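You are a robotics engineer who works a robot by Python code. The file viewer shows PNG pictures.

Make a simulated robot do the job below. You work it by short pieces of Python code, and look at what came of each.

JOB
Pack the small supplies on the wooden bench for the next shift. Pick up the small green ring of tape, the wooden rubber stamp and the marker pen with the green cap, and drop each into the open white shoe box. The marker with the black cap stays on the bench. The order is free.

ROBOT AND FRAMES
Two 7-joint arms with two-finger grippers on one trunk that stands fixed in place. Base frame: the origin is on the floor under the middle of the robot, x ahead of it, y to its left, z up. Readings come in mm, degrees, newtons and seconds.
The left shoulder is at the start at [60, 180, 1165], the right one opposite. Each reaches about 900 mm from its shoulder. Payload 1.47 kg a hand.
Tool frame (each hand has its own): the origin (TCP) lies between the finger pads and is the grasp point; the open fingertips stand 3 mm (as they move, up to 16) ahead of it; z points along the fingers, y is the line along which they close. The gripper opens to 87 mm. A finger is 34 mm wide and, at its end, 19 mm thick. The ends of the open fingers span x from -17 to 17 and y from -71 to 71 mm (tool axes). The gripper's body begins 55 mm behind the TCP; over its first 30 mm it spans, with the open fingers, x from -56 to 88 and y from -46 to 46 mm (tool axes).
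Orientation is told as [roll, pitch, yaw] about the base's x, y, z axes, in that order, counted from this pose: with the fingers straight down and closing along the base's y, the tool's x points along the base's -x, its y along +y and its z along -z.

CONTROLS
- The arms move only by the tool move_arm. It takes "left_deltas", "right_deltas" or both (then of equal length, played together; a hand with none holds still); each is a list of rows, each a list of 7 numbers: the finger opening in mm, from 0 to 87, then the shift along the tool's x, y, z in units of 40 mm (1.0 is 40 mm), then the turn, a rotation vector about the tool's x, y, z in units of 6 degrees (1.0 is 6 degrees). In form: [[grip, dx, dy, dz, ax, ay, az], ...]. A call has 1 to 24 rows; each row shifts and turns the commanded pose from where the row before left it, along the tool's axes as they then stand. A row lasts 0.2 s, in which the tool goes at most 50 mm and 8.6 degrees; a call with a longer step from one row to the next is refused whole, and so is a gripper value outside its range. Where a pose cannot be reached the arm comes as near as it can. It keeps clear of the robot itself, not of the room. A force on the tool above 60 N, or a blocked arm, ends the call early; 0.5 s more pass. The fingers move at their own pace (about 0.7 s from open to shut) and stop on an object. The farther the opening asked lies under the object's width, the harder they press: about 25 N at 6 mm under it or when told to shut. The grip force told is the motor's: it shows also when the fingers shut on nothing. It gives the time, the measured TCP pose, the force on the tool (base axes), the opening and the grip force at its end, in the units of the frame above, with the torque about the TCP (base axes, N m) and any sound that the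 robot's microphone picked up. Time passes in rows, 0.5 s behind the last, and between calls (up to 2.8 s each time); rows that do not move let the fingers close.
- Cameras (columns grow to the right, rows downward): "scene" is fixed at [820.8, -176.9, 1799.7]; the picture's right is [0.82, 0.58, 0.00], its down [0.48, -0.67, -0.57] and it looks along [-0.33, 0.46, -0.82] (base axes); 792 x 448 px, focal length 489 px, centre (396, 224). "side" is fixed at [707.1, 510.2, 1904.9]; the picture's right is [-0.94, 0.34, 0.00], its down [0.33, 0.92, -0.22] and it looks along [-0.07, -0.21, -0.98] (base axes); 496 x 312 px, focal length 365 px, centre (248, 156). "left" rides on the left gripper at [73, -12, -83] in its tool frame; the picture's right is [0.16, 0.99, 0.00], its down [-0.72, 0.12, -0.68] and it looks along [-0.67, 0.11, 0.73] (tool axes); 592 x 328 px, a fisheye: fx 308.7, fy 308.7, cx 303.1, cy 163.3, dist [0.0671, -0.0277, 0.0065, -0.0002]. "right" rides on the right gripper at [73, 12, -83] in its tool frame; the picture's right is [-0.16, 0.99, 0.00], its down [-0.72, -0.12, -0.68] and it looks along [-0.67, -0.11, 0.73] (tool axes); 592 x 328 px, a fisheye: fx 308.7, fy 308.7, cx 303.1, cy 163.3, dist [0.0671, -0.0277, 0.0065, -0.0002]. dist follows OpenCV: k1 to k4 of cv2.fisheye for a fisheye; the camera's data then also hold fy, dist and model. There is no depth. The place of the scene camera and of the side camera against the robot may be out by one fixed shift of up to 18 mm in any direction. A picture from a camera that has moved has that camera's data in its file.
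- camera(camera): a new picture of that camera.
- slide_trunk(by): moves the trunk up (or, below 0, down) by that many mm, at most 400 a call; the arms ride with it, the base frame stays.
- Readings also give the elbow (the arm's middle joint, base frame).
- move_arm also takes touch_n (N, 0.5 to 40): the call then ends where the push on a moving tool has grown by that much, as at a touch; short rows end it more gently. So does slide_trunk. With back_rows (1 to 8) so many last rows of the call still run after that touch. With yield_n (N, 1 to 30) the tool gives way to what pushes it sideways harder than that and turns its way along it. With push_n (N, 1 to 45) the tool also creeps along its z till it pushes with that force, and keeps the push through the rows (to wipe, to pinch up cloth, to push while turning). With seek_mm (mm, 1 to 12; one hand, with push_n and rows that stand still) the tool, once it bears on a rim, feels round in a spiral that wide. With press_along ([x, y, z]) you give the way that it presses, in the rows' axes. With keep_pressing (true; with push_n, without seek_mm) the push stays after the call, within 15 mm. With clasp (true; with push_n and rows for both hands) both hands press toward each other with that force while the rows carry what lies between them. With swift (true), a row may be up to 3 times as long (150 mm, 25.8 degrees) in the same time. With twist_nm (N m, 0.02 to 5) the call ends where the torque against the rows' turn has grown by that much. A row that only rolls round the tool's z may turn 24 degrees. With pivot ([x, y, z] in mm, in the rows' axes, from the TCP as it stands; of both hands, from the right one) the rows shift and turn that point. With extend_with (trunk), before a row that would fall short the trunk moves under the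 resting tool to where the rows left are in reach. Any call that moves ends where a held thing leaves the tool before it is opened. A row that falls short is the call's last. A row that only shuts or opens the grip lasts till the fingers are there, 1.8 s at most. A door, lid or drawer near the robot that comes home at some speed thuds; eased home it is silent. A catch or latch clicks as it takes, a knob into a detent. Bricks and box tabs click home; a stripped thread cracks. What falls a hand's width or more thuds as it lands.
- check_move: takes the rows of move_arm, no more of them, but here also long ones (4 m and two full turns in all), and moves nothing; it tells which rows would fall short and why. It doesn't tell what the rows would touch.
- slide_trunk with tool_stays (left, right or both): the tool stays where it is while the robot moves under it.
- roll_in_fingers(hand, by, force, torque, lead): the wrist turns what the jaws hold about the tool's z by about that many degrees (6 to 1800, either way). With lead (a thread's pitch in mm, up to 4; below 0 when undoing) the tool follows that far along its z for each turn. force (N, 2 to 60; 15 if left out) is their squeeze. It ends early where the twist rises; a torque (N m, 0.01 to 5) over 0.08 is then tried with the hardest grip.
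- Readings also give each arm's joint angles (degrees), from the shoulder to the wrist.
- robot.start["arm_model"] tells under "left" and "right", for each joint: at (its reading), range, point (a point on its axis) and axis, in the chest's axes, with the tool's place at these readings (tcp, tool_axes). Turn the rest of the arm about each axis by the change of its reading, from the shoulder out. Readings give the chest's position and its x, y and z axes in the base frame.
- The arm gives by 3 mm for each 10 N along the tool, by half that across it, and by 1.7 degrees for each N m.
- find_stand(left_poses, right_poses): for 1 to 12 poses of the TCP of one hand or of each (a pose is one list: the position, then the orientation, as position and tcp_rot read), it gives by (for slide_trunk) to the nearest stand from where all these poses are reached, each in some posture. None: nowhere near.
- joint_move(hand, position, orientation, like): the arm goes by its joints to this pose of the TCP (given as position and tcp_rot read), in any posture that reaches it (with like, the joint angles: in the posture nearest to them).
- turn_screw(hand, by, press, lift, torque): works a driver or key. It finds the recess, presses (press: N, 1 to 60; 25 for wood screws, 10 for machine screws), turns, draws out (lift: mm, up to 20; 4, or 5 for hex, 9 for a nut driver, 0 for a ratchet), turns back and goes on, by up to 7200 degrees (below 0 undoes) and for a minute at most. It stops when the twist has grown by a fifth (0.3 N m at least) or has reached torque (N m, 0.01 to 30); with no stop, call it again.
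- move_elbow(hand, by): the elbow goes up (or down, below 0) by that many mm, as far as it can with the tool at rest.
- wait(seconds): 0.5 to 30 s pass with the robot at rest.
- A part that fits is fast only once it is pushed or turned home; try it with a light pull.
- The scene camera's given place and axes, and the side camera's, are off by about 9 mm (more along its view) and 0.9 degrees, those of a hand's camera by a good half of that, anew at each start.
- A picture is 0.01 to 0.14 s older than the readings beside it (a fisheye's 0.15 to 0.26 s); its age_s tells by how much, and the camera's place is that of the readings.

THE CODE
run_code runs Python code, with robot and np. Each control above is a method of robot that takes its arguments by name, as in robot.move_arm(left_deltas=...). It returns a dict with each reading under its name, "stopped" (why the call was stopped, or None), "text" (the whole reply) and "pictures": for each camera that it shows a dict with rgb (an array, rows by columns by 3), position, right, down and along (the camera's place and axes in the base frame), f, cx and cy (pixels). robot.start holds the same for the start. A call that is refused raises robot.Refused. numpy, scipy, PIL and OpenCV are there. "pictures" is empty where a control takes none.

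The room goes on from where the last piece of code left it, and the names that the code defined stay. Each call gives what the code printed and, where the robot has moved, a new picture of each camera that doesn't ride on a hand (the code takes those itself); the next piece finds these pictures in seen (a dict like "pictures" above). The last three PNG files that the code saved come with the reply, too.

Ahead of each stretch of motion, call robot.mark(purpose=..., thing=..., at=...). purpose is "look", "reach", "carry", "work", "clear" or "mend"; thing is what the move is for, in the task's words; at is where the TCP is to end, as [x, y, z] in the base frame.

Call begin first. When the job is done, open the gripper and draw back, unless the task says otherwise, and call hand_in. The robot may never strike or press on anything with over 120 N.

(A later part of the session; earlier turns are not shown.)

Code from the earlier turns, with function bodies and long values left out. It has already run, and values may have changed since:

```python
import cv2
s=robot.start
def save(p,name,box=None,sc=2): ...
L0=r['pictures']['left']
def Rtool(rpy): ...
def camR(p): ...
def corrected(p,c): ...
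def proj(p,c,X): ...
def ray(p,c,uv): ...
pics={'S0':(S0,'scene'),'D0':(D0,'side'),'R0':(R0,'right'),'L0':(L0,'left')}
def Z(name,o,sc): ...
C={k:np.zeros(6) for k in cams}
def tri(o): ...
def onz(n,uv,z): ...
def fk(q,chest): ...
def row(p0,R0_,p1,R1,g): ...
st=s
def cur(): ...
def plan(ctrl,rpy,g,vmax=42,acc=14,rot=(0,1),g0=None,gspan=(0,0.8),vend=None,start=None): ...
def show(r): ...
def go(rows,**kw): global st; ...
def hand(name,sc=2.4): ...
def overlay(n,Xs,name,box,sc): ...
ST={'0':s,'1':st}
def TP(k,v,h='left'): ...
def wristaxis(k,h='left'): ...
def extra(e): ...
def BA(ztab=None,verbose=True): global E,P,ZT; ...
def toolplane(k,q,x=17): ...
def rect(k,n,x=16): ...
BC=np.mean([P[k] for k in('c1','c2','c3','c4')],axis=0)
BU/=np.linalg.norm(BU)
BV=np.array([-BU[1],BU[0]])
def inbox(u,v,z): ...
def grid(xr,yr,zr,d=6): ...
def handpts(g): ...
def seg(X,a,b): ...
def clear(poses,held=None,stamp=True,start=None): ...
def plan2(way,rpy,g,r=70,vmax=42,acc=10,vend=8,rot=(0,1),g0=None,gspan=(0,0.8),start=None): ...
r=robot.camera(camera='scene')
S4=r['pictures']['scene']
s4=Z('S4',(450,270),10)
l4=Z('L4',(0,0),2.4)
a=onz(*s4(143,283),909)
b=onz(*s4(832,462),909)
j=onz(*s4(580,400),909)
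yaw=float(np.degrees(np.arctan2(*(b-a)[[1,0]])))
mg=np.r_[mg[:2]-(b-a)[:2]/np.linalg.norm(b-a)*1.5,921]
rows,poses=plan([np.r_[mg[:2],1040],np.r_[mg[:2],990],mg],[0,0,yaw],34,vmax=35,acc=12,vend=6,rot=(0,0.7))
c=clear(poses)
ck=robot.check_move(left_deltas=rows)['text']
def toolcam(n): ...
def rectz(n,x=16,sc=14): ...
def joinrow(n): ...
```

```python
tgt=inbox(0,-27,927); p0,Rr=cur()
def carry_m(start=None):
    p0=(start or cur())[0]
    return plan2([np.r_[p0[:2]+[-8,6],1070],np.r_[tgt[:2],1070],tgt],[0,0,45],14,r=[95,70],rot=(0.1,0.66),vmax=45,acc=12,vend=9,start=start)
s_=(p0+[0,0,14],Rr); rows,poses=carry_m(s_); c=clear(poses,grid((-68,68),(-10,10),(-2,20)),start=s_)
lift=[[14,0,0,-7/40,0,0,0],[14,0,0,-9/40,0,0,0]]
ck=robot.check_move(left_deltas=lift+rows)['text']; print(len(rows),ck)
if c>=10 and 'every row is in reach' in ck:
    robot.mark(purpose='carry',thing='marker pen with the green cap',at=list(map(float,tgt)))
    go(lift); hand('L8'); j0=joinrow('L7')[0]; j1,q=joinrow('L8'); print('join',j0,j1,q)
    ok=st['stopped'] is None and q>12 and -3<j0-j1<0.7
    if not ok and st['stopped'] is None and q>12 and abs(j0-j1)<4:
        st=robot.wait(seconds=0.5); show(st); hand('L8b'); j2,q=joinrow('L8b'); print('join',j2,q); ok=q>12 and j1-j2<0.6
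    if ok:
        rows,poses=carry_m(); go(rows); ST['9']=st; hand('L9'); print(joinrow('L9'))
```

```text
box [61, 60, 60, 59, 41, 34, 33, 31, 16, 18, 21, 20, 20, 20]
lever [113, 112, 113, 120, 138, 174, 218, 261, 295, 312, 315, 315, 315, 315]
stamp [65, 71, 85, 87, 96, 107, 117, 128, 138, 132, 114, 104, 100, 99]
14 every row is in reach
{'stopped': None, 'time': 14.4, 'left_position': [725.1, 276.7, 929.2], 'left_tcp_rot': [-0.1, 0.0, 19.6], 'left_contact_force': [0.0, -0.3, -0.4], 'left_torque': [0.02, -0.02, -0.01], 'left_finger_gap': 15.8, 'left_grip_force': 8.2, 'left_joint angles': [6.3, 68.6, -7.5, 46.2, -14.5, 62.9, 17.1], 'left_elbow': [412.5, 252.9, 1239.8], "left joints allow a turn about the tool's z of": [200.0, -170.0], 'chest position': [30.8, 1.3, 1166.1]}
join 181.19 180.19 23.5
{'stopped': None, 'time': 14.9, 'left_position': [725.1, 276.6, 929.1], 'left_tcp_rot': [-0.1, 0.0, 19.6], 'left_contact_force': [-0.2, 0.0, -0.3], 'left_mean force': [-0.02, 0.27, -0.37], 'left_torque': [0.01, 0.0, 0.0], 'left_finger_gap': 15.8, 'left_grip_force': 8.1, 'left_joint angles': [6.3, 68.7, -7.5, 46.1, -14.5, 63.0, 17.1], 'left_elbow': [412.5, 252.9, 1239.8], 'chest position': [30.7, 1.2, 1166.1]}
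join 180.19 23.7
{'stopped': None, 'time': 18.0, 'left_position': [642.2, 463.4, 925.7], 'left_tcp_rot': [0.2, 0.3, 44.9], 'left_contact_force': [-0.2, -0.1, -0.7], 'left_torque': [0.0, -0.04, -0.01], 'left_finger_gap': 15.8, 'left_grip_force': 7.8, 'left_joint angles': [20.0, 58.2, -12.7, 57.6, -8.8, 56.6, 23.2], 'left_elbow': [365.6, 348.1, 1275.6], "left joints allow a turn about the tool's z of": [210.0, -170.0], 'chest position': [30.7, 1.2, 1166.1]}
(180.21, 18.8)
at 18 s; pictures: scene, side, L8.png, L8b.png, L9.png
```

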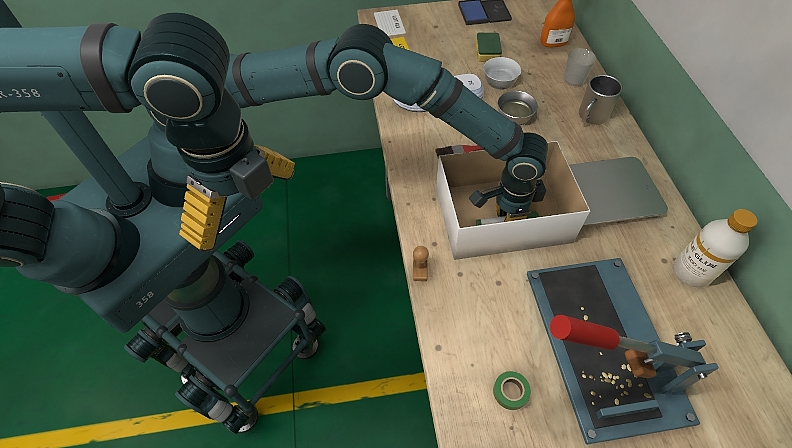

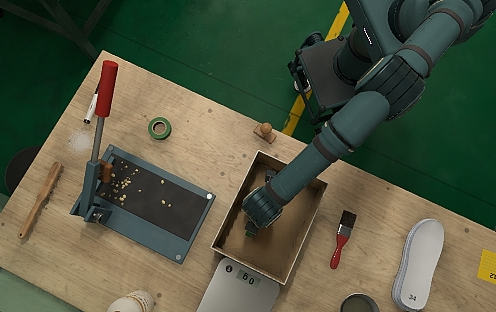

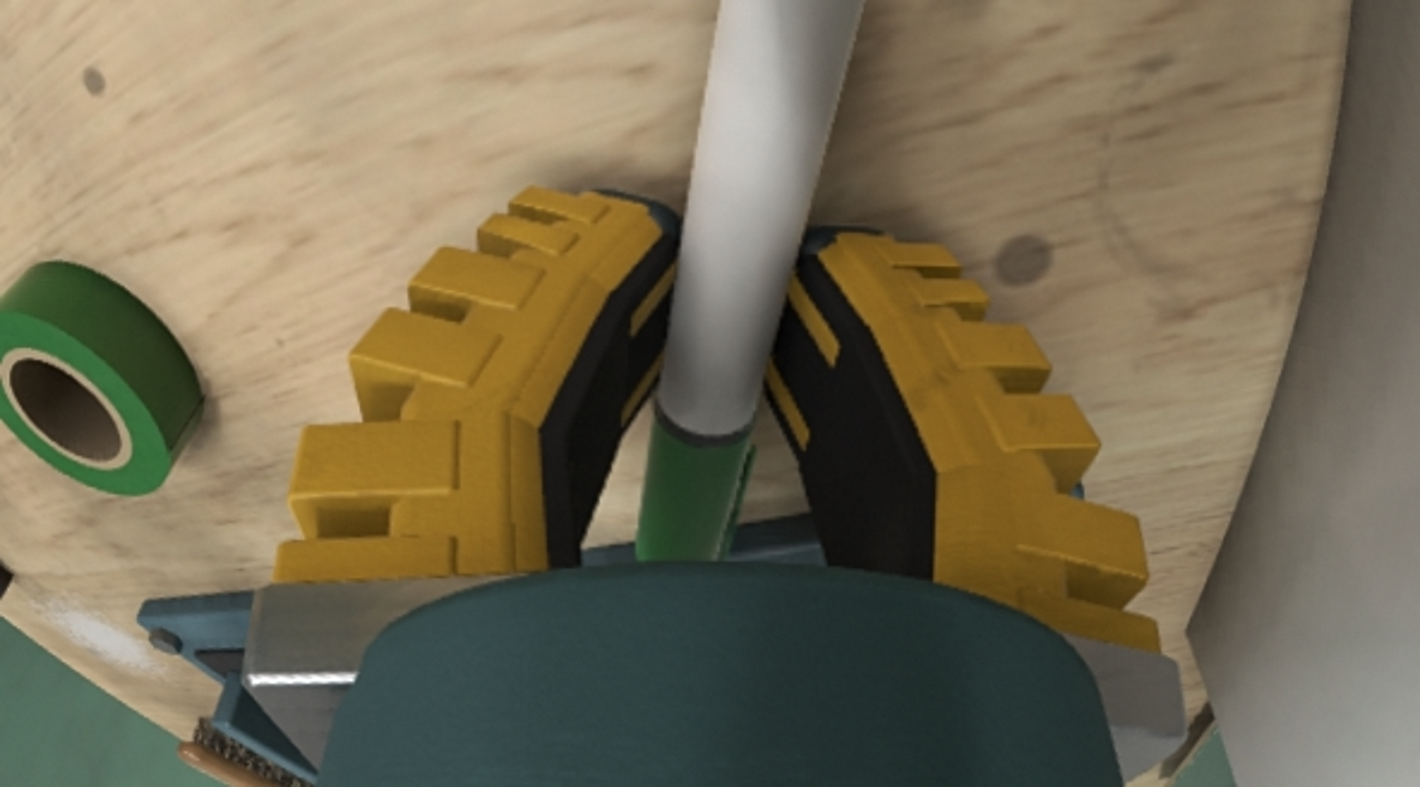

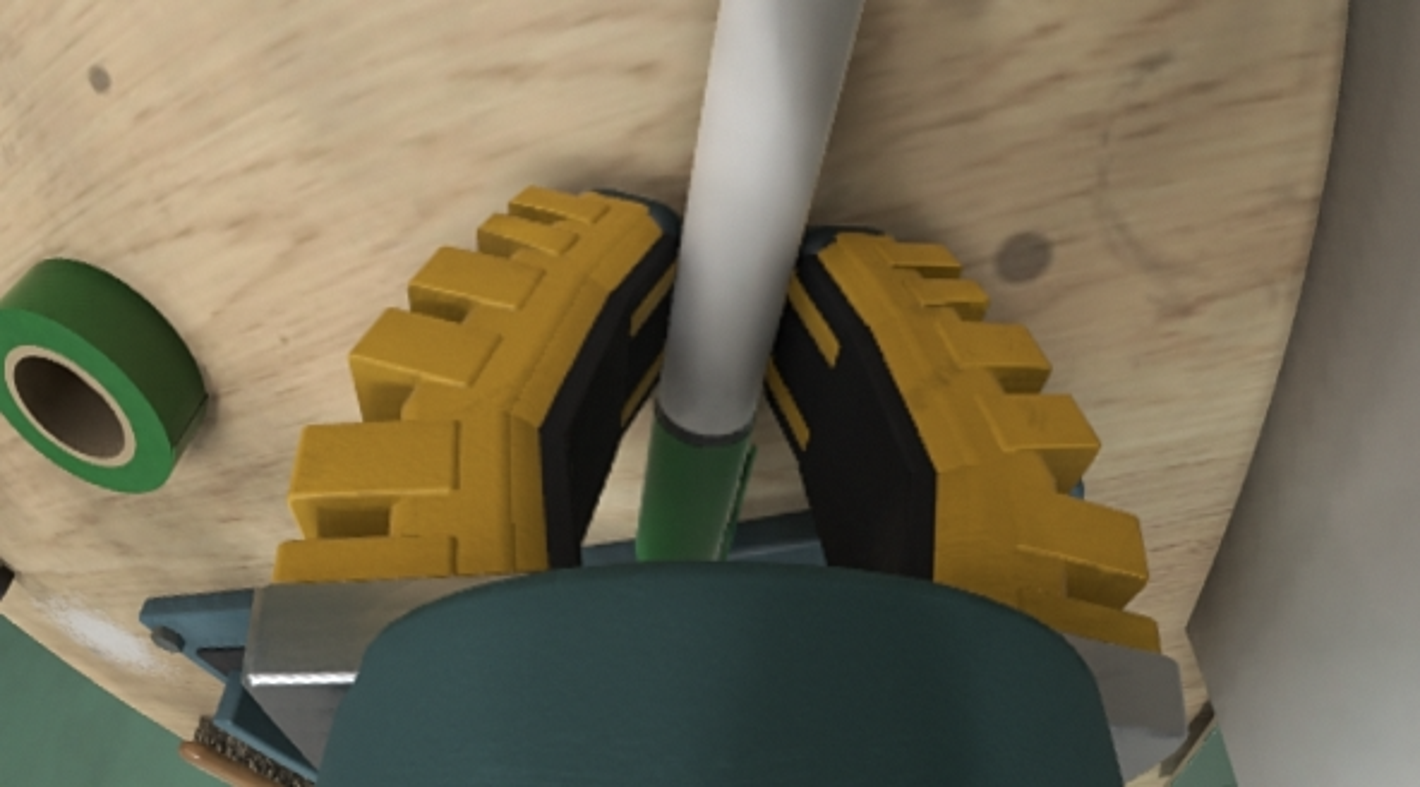

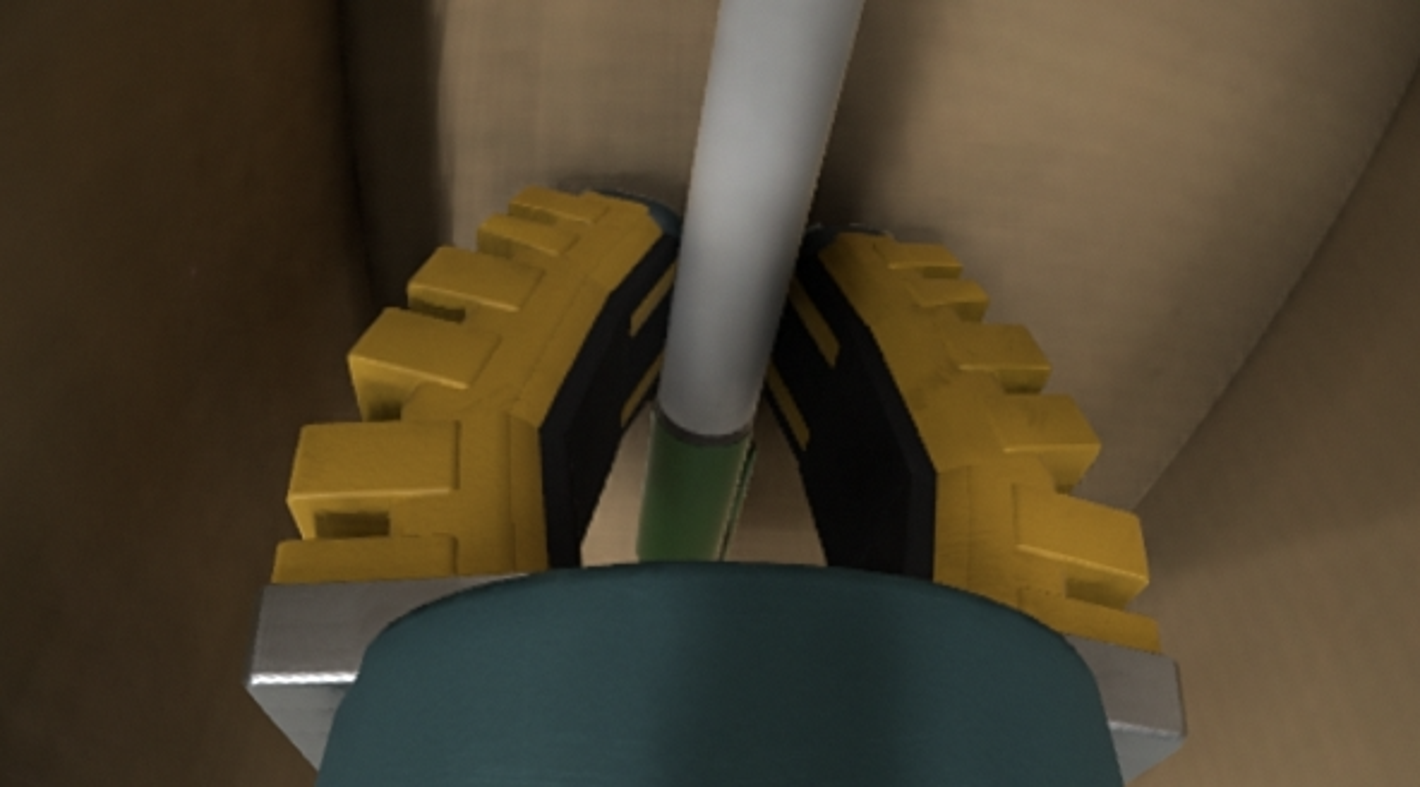

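```python
tg=np.array([826.5,152.2,920.5]); trpy=[0,-25,0]; zax=Rtool(trpy)[:,2]; p0,_=cur()
rows,poses=plan2([np.r_[p0[:2],1075],np.r_[(tg-zax*150)[:2],1062],tg],trpy,70,r=[70,105],rot=(0.22,0.8),g0=30,gspan=(0.3,0.65),vmax=45,acc=12,vend=7)
c=clear(poses); ck=robot.check_move(left_deltas=rows)['text']; print(len(rows),ck)
if c>=10 and 'every row is in reach' in ck:
    robot.mark(purpose='clear',thing='marker pen with the green cap',at=list(map(float,p0)))
    go([[30,0,0,0,0,0,0]])
    robot.mark(purpose='reach',thing='small green ring of tape',at=list(map(float,tg)))
    go(rows); ST['10']=st; hand('L10'); save(rect('10','L10'),'a.png',None,1.2)
    p0,Rr=cur(); print('tcp by camera',pics['L10'][0]['position']-Rr@np.array([73,-12,-83]))
```

```text
box [18, 18, 18, 18, 15, 19, 36, 39, 35, 35, 48, 71, 99, 129, 147, 162, 171, 174, 175, 176, 176, 176]
lever [314, 314, 313, 313, 309, 290, 259, 226, 193, 163, 137, 114, 97, 87, 87, 87, 86, 86, 89, 94, 97, 99]
stamp [100, 103, 111, 127, 148, 166, 171, 161, 150, 139, 132, 128, 128, 130, 133, 139, 145, 148, 147, 147, 148, 148]
22 every row is in reach
{'stopped': None, 'time': 18.6, 'left_position': [642.4, 463.6, 925.5], 'left_tcp_rot': [0.1, -0.3, 44.8], 'left_contact_force': [0.2, -0.1, -0.6], 'left_mean force': [0.1, -0.19, 0.11], 'left_torque': [0.0, 0.02, 0.02], 'left_finger_gap': 31.5, 'left_grip_force': 4.3, 'left_joint angles': [19.8, 57.9, -12.8, 58.2, -8.9, 55.7, 23.4], 'left_elbow': [366.2, 348.9, 1277.1], "left joints allow a turn about the tool's z of": [210.0, -170.0], 'chest position': [30.6, 1.2, 1166.1]}
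{'stopped': None, 'time': 23.4, 'left_position': [827.6, 152.2, 920.1], 'left_tcp_rot': [0.2, -25.2, -0.2], 'left_contact_force': [-0.4, -0.2, 0.3], 'left_torque': [0.02, -0.01, -0.01], 'left_finger_gap': 70.5, 'left_grip_force': 3.1, 'left_joint angles': [-1.7, 79.4, -5.2, 35.3, -21.5, 41.5, 10.4], 'left_elbow': [425.8, 181.2, 1195.2], "left joints allow a turn about the tool's z of": [190.0, -180.0], 'chest position': [30.7, 1.1, 1166.1]}
tcp by camera [827.81628705 153.53571477 920.5196017 ]
at 23 s; pictures: scene, side, L10.png, a.png
```

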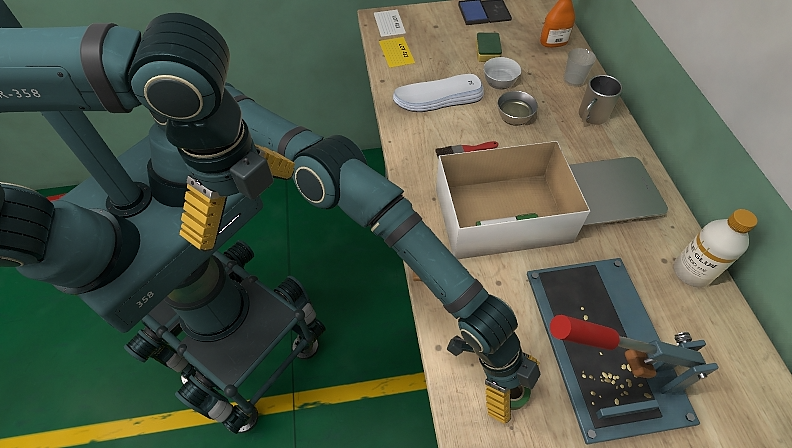

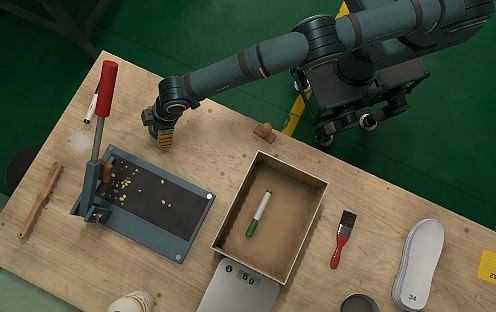

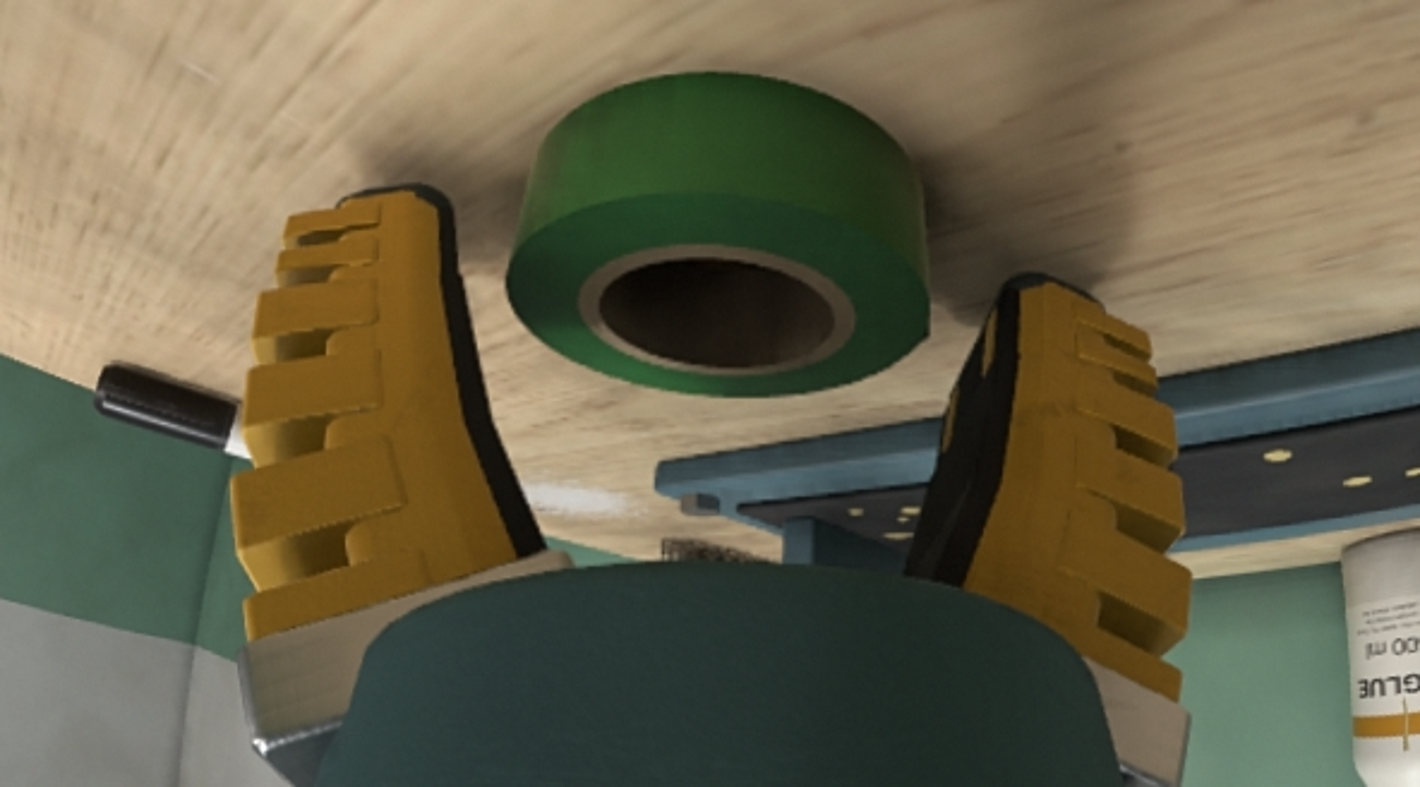

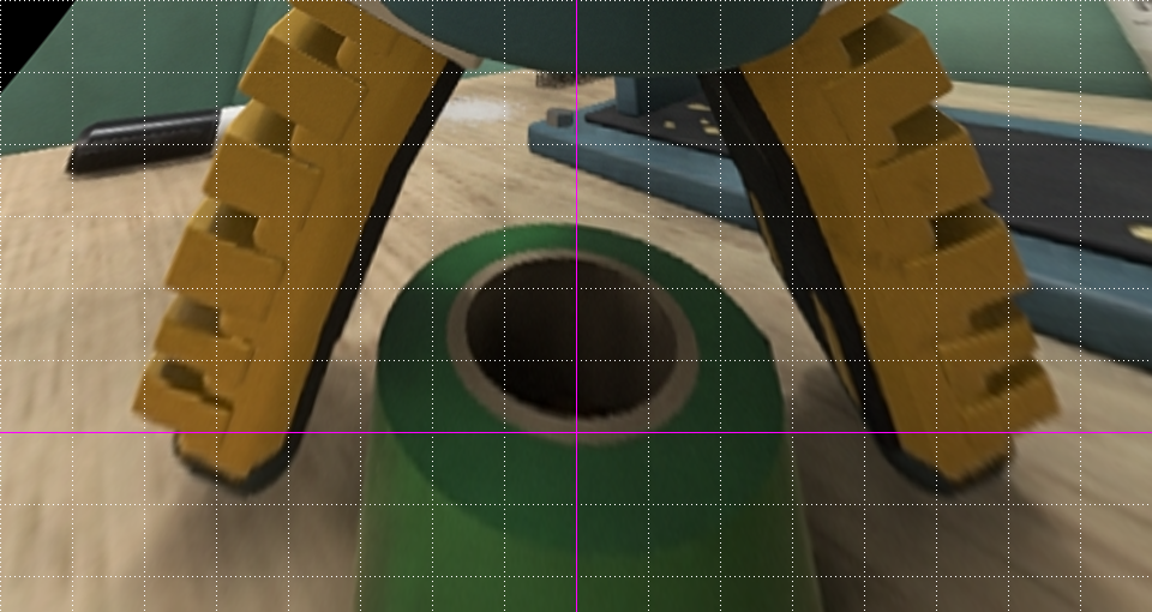

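```python
p0,Rr=cur()
robot.mark(purpose='reach',thing='small green ring of tape',at=[827.6,152.5,919.0])
go([row(p0,Rr,p0+[0,0,-1.3],Rr,54),[54,0,0,0,0,0,0],[54,0,0,0,0,0,0]]); ST['11']=st; hand('L11'); save(rect('11','L11'),'a.png',None,1.2)
pics['D10']=(seen['side'],'side')
for q in[(269,191),(248,237)]:
    X=onz('D10',q,912); print('marker in box u,v',(X[:2]-BC[:2])@BU,(X[:2]-BC[:2])@BV)
```

```text
{'stopped': None, 'time': 24.1, 'left_position': [826.3, 153.3, 920.1], 'left_tcp_rot': [0.2, -25.3, -0.2], 'left_contact_force': [0.0, 0.3, 0.5], 'left_mean force': [0.06, 0.49, -0.22], 'left_torque': [0.03, 0.0, 0.04], 'left_finger_gap': 57.1, 'left_grip_force': 7.1, 'left_joint angles': [-1.7, 79.1, -5.3, 35.9, -21.5, 41.2, 10.5], 'left_elbow': [427.8, 183.6, 1198.5], "left joints allow a turn about the tool's z of": [190.0, -180.0], 'chest position': [30.5, 1.2, 1166.1]}
marker in box u,v -64.29297310723017 -27.626286304266074
marker in box u,v 69.29606033699532 -25.96080848859286
at 24 s; pictures: scene, side, L11.png, a.png
```

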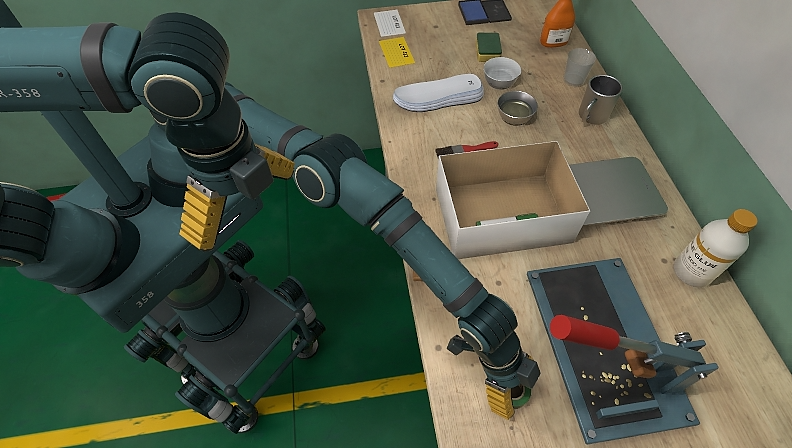

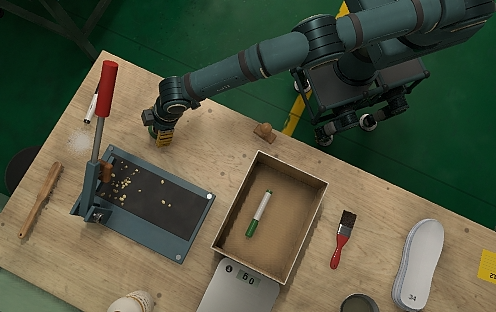

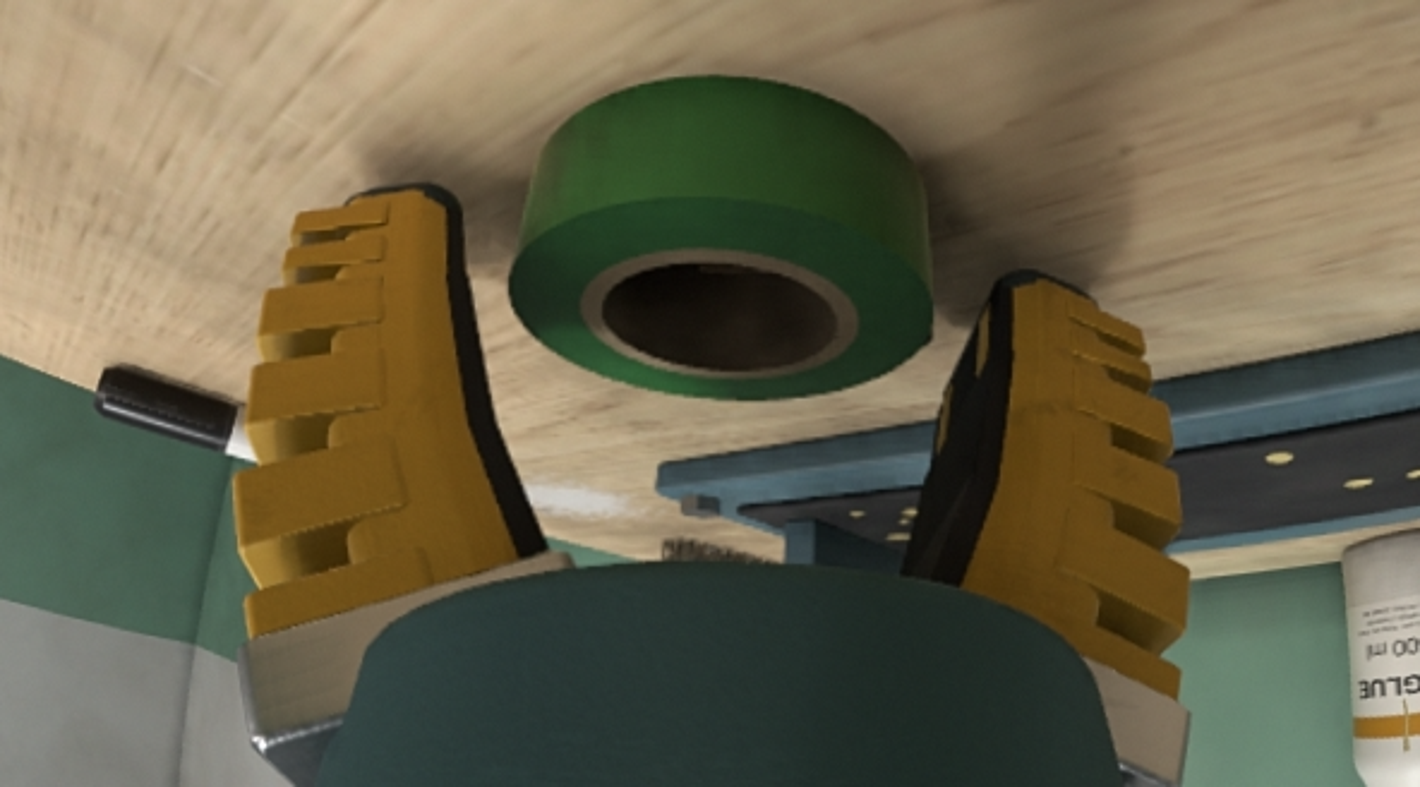

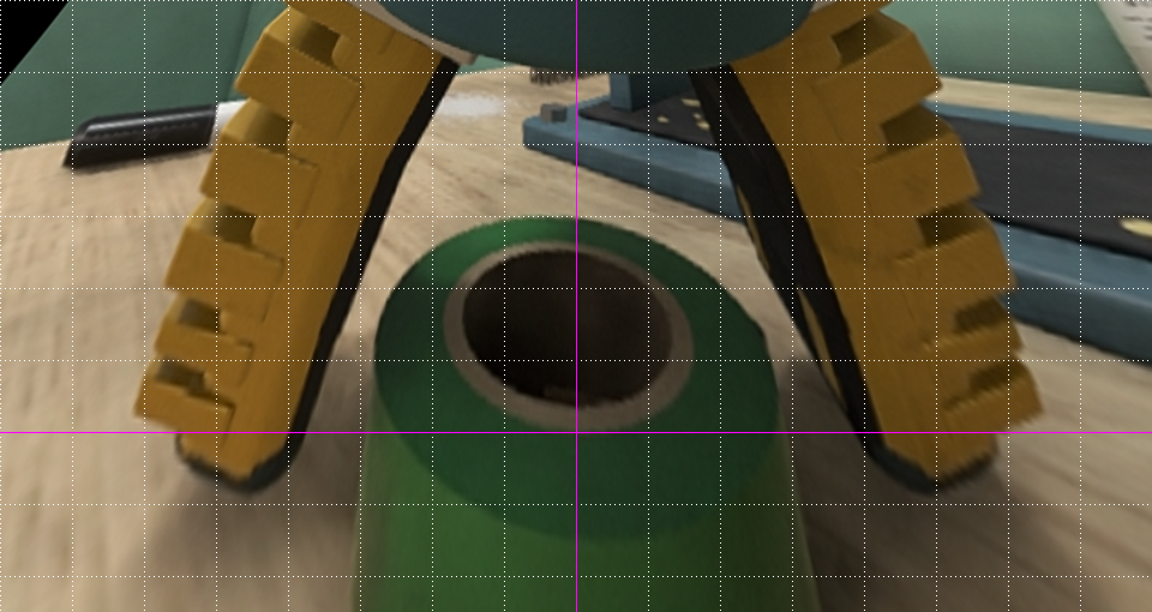

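```python
hand('L11'); save(rect('11','L11'),'a.png',None,1.2)
tgt=inbox(83,17,937)
def carry_t(start=None):
    p0=(start or cur())[0]
    return plan2([np.r_[p0[:2]+[-40,25],1070],np.r_[tgt[:2]-BU*12,1078],tgt],[0,-25,45],54,r=[115,70],rot=(0.15,0.72),vmax=42,acc=9,vend=8,start=start)
th=np.linspace(0,2*np.pi,24); p0,Rr=cur(); heldT=np.array([Rr.T@(np.array([824+32*np.cos(a),152+32*np.sin(a),z])-p0) for a in th for z in(900,918)])
rows,poses=carry_t(); c=clear(poses,heldT); print(len(rows),robot.check_move(left_deltas=rows)['text'],tgt)
```

```text
box [175, 174, 170, 165, 151, 134, 116, 88, 55, 37, 37, 38, 39, 37, 24, 21, 19, 17, 16, 16]
lever [98, 92, 82, 76, 74, 72, 80, 101, 129, 164, 201, 235, 270, 306, 335, 349, 353, 356, 358, 359]
stamp [146, 146, 147, 148, 143, 140, 135, 131, 129, 130, 135, 145, 158, 173, 182, 176, 167, 161, 157, 156]
20 every row is in reach [668.67679391 552.87192284 937.        ]
at 24 s; pictures: scene, side, L11.png, a.png
```

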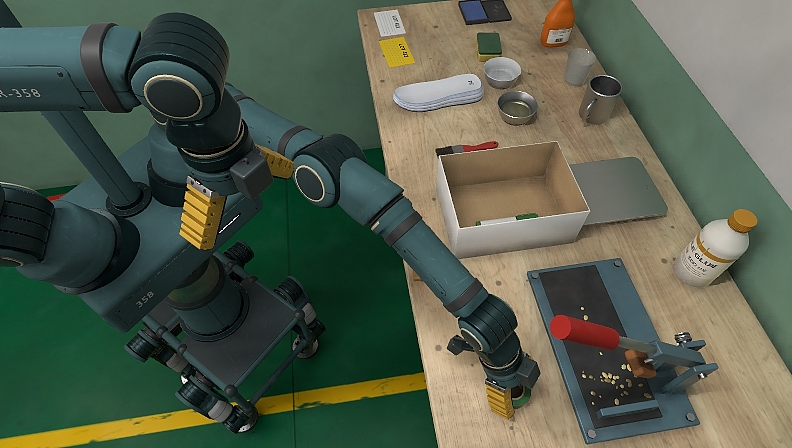

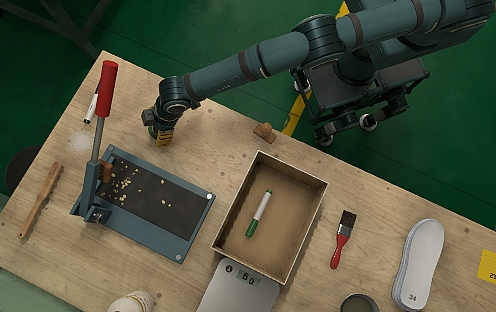

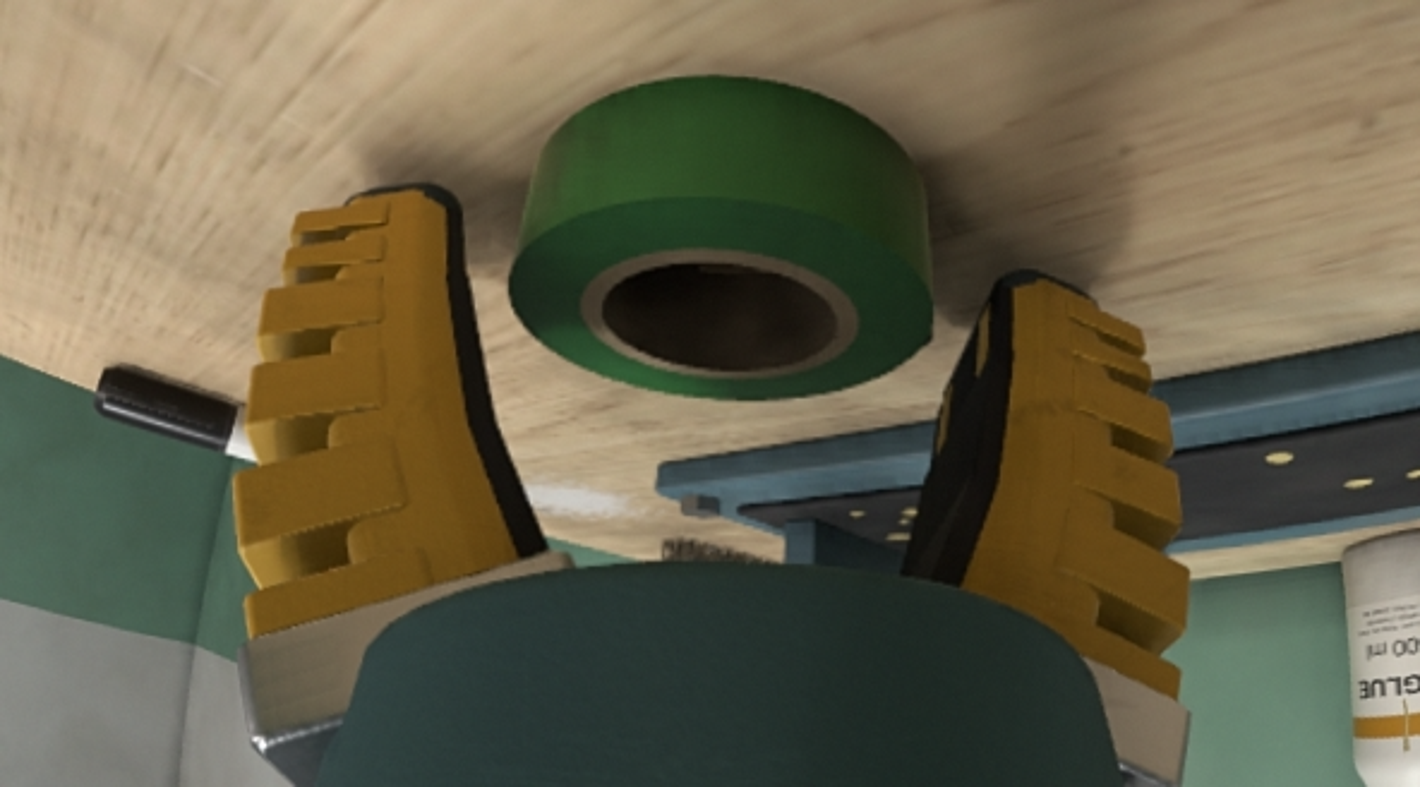

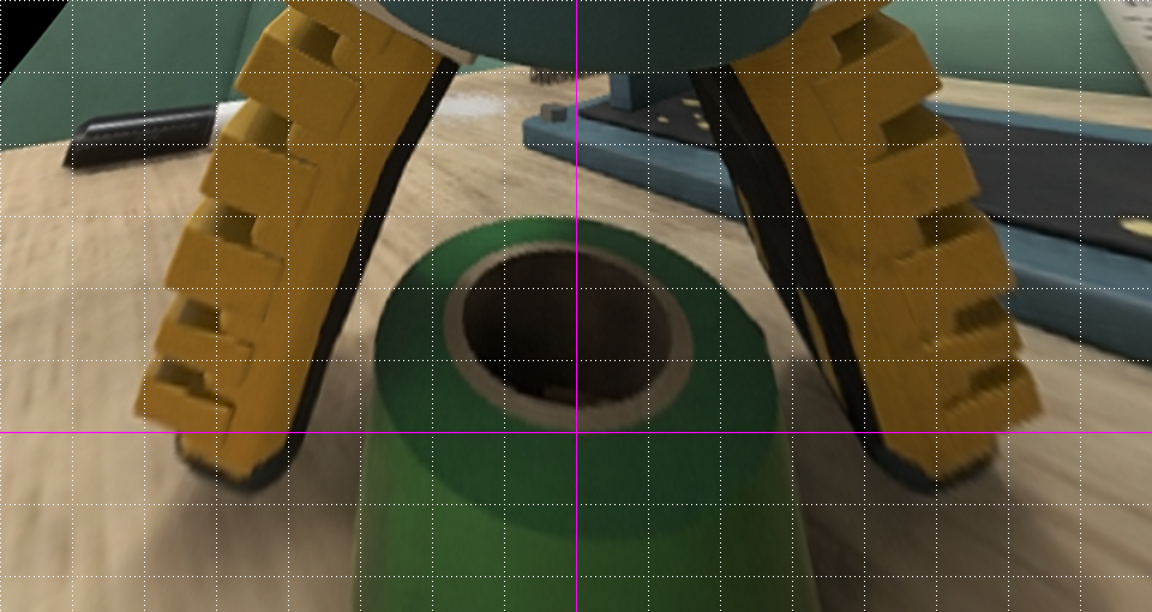

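```python
st=robot.wait(seconds=0.5); show(st); ST['12']=st; hand('L12'); save(rect('12','L12'),'a.png',None,1.2)
```

```text
{'stopped': None, 'time': 24.6, 'left_position': [826.2, 153.3, 920.1], 'left_tcp_rot': [0.4, -25.3, -0.2], 'left_contact_force': [0.1, 0.2, -0.7], 'left_mean force': [-0.21, 0.07, 0.46], 'left_torque': [0.05, 0.01, 0.02], 'left_finger_gap': 57.1, 'left_grip_force': 11.1, 'left_joint angles': [-1.7, 79.1, -5.3, 35.9, -21.5, 41.2, 10.5], 'left_elbow': [427.8, 183.6, 1198.5], 'chest position': [30.6, 1.2, 1166.1]}
at 25 s; pictures: scene, side, L12.png, a.png
```

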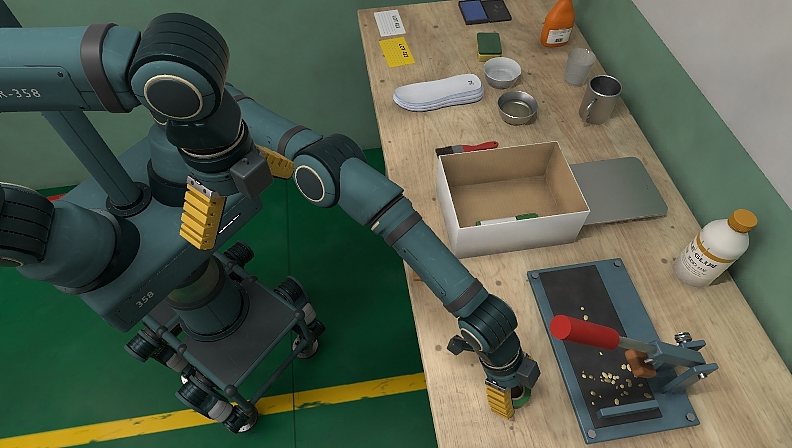

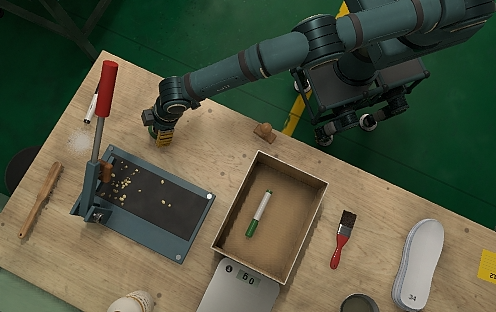

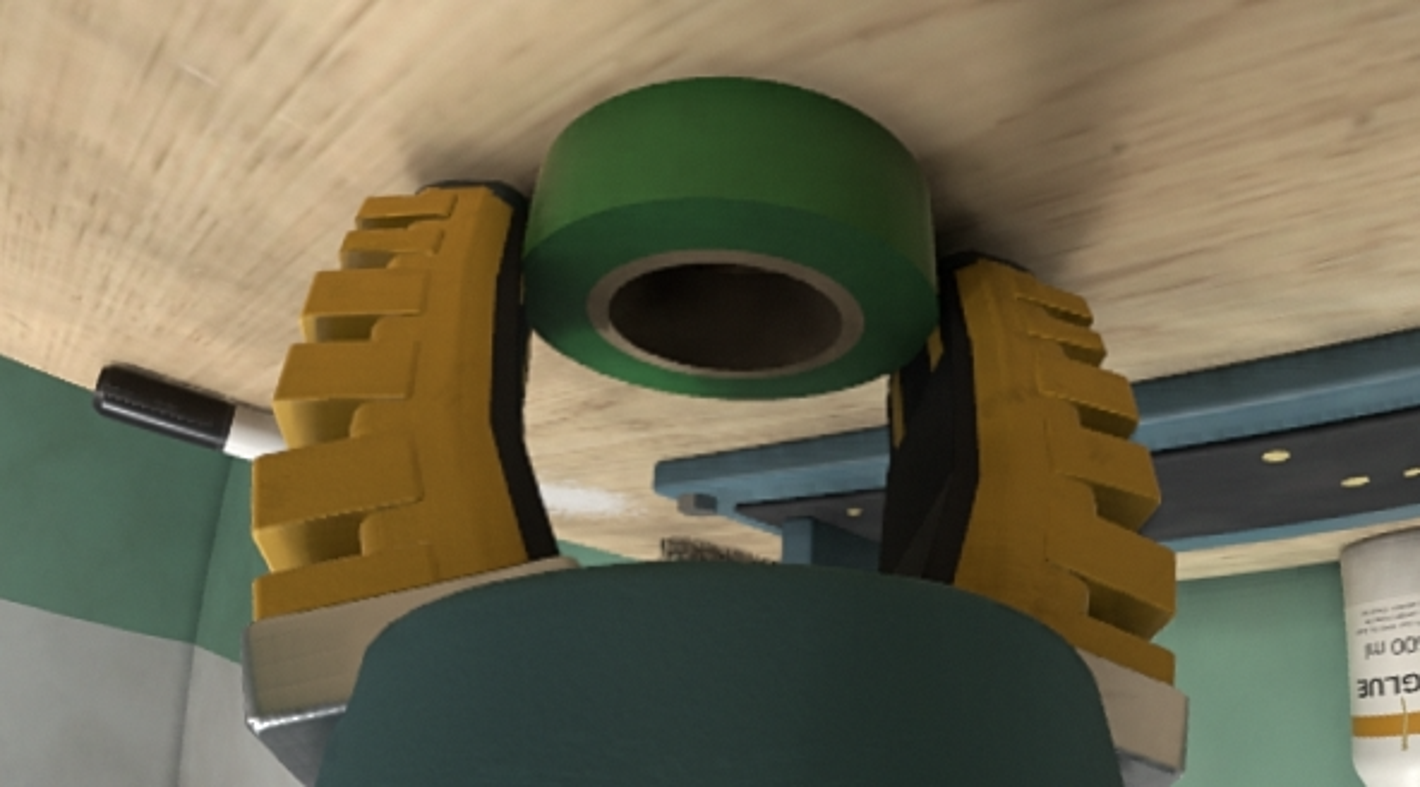

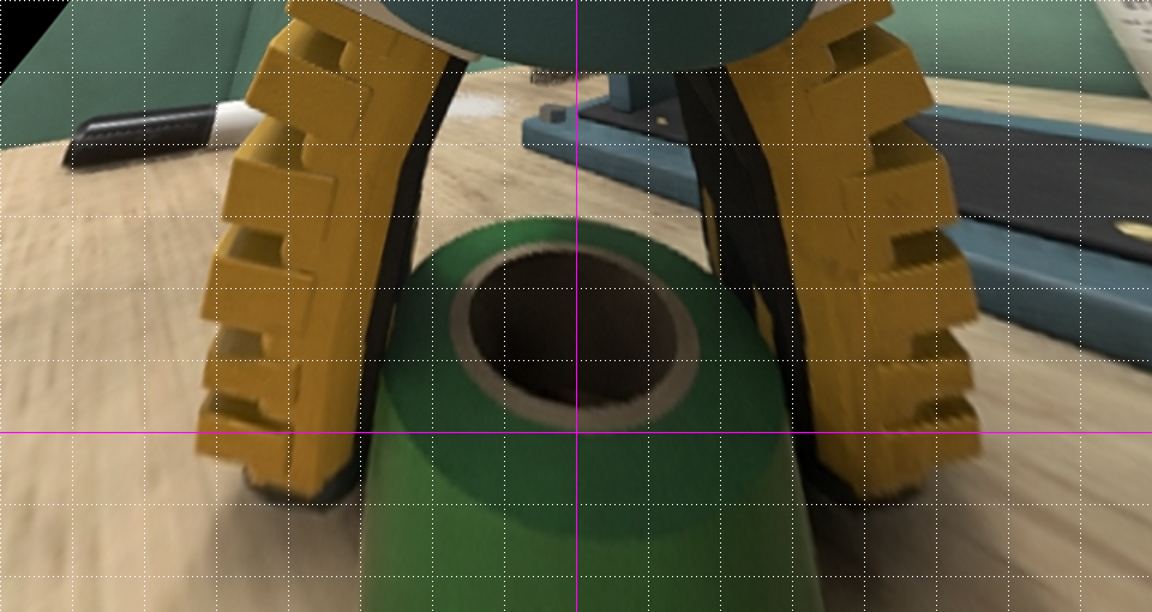

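```python
rows,poses=carry_t(); c=clear(poses,heldT); ck=robot.check_move(left_deltas=rows)['text']; print(len(rows),ck)
if c>=10 and 'every row is in reach' in ck:
    robot.mark(purpose='carry',thing='small green ring of tape',at=list(map(float,tgt)))
    go(rows); ST['13']=st; hand('L13')
```

```text
box [175, 174, 170, 165, 152, 134, 116, 88, 55, 37, 37, 38, 39, 37, 24, 21, 19, 17, 16, 16]
lever [98, 92, 82, 76, 74, 72, 80, 101, 129, 164, 201, 235, 270, 306, 335, 349, 353, 356, 358, 359]
stamp [147, 147, 147, 148, 143, 140, 135, 131, 129, 130, 135, 145, 158, 173, 182, 176, 167, 161, 157, 156]
20 every row is in reach
{'stopped': None, 'time': 29.1, 'left_position': [668.0, 552.3, 935.8], 'left_tcp_rot': [-0.1, -24.9, 44.9], 'left_contact_force': [-0.5, -0.5, -0.4], 'left_torque': [0.02, 0.01, -0.01], 'left_finger_gap': 57.1, 'left_grip_force': 11.1, 'left_joint angles': [20.5, 56.2, -18.8, 62.7, -16.2, 28.9, 27.2], 'left_elbow': [354.7, 355.3, 1286.4], "left joints allow a turn about the tool's z of": [220.0, -180.0], 'chest position': [30.6, 1.2, 1166.2]}
at 29 s; pictures: scene, side, L13.png
```

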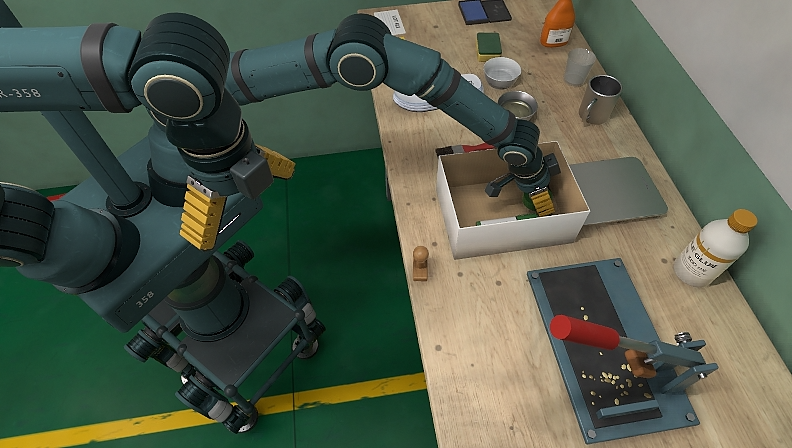

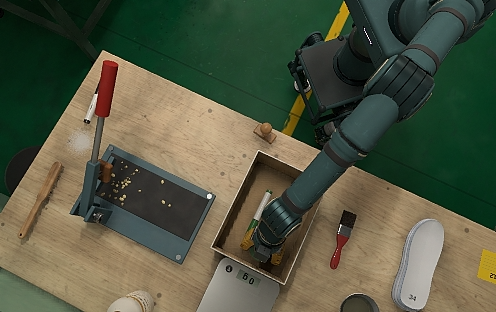

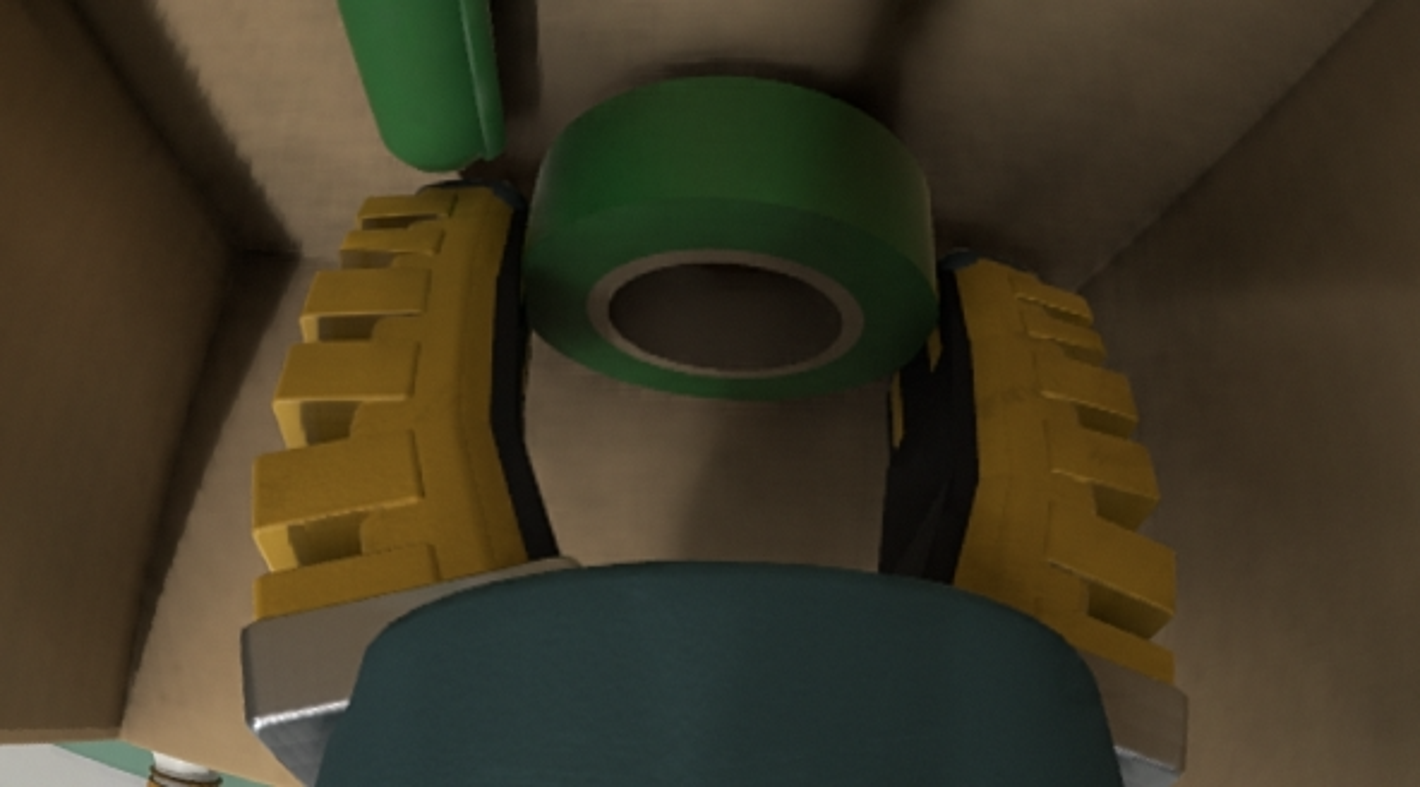

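```python
sg=np.r_[P['stampknob'][:2],957.5]; p0,_=cur()
rows,poses=plan2([np.r_[p0[:2]-BU*14,1072],np.r_[sg[:2]-BU*4,1070],sg],[0,0,45],54,r=[75,65],rot=(0.15,0.7),g0=65,gspan=(0.3,0.45),vmax=42,acc=11,vend=7)
c=clear(poses,stamp=False); ck=robot.check_move(left_deltas=rows)['text']; print(len(rows),ck,[ (p-sg).round(0).tolist() for p,_,_ in poses[-6:]])
if c>=10 and 'every row is in reach' in ck:
    robot.mark(purpose='clear',thing='small green ring of tape',at=list(map(float,p0)))
    go([[65,0,0,0,0,0,0]])
    robot.mark(purpose='reach',thing='wooden rubber stamp',at=list(map(float,sg)))
    go(rows); ST['14']=st; hand('L14'); save(rect('14','L14',0),'a.png',None,1.2)
```

```text
box [13, 13, 13, 14, 20, 43, 39, 37, 38, 39, 38, 47, 56, 35, 22, 18, 18]
lever [352, 349, 346, 341, 331, 319, 309, 297, 283, 267, 252, 244, 242, 242, 244, 246, 247]
stamp []
17 every row is in reach [[1.0, 6.0, 86.0], [-1.0, -1.0, 57.0], [-1.0, -1.0, 32.0], [-0.0, -0.0, 15.0], [-0.0, -0.0, 4.0], [0.0, 0.0, 0.0]]
{'stopped': None, 'time': 29.8, 'left_position': [668.0, 552.1, 936.0], 'left_tcp_rot': [-0.1, -24.9, 44.9], 'left_contact_force': [-0.1, 0.2, -0.3], 'left_mean force': [0.18, -0.19, 0.03], 'left_torque': [-0.01, -0.01, 0.0], 'left_finger_gap': 66.9, 'left_grip_force': 2.5, 'left_joint angles': [20.5, 56.2, -18.8, 62.7, -16.2, 28.9, 27.2], 'left_elbow': [356.9, 355.6, 1287.8], "left joints allow a turn about the tool's z of": [220.0, -180.0], 'chest position': [30.6, 1.2, 1166.2]}
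{'stopped': None, 'time': 33.5, 'left_position': [554.1, 261.5, 958.7], 'left_tcp_rot': [0.2, 0.0, 45.3], 'left_contact_force': [-0.3, 0.2, 0.1], 'left_torque': [0.02, 0.05, -0.03], 'left_finger_gap': 55.1, 'left_grip_force': 4.2, 'left_joint angles': [-2.9, 41.3, -16.7, 101.6, -15.5, 36.0, 48.2], 'left_elbow': [324.2, 262.3, 1399.0], "left joints allow a turn about the tool's z of": [250.0, -180.0], 'chest position': [30.6, 1.2, 1166.6]}
at 34 s; pictures: scene, side, L14.png, a.png
```

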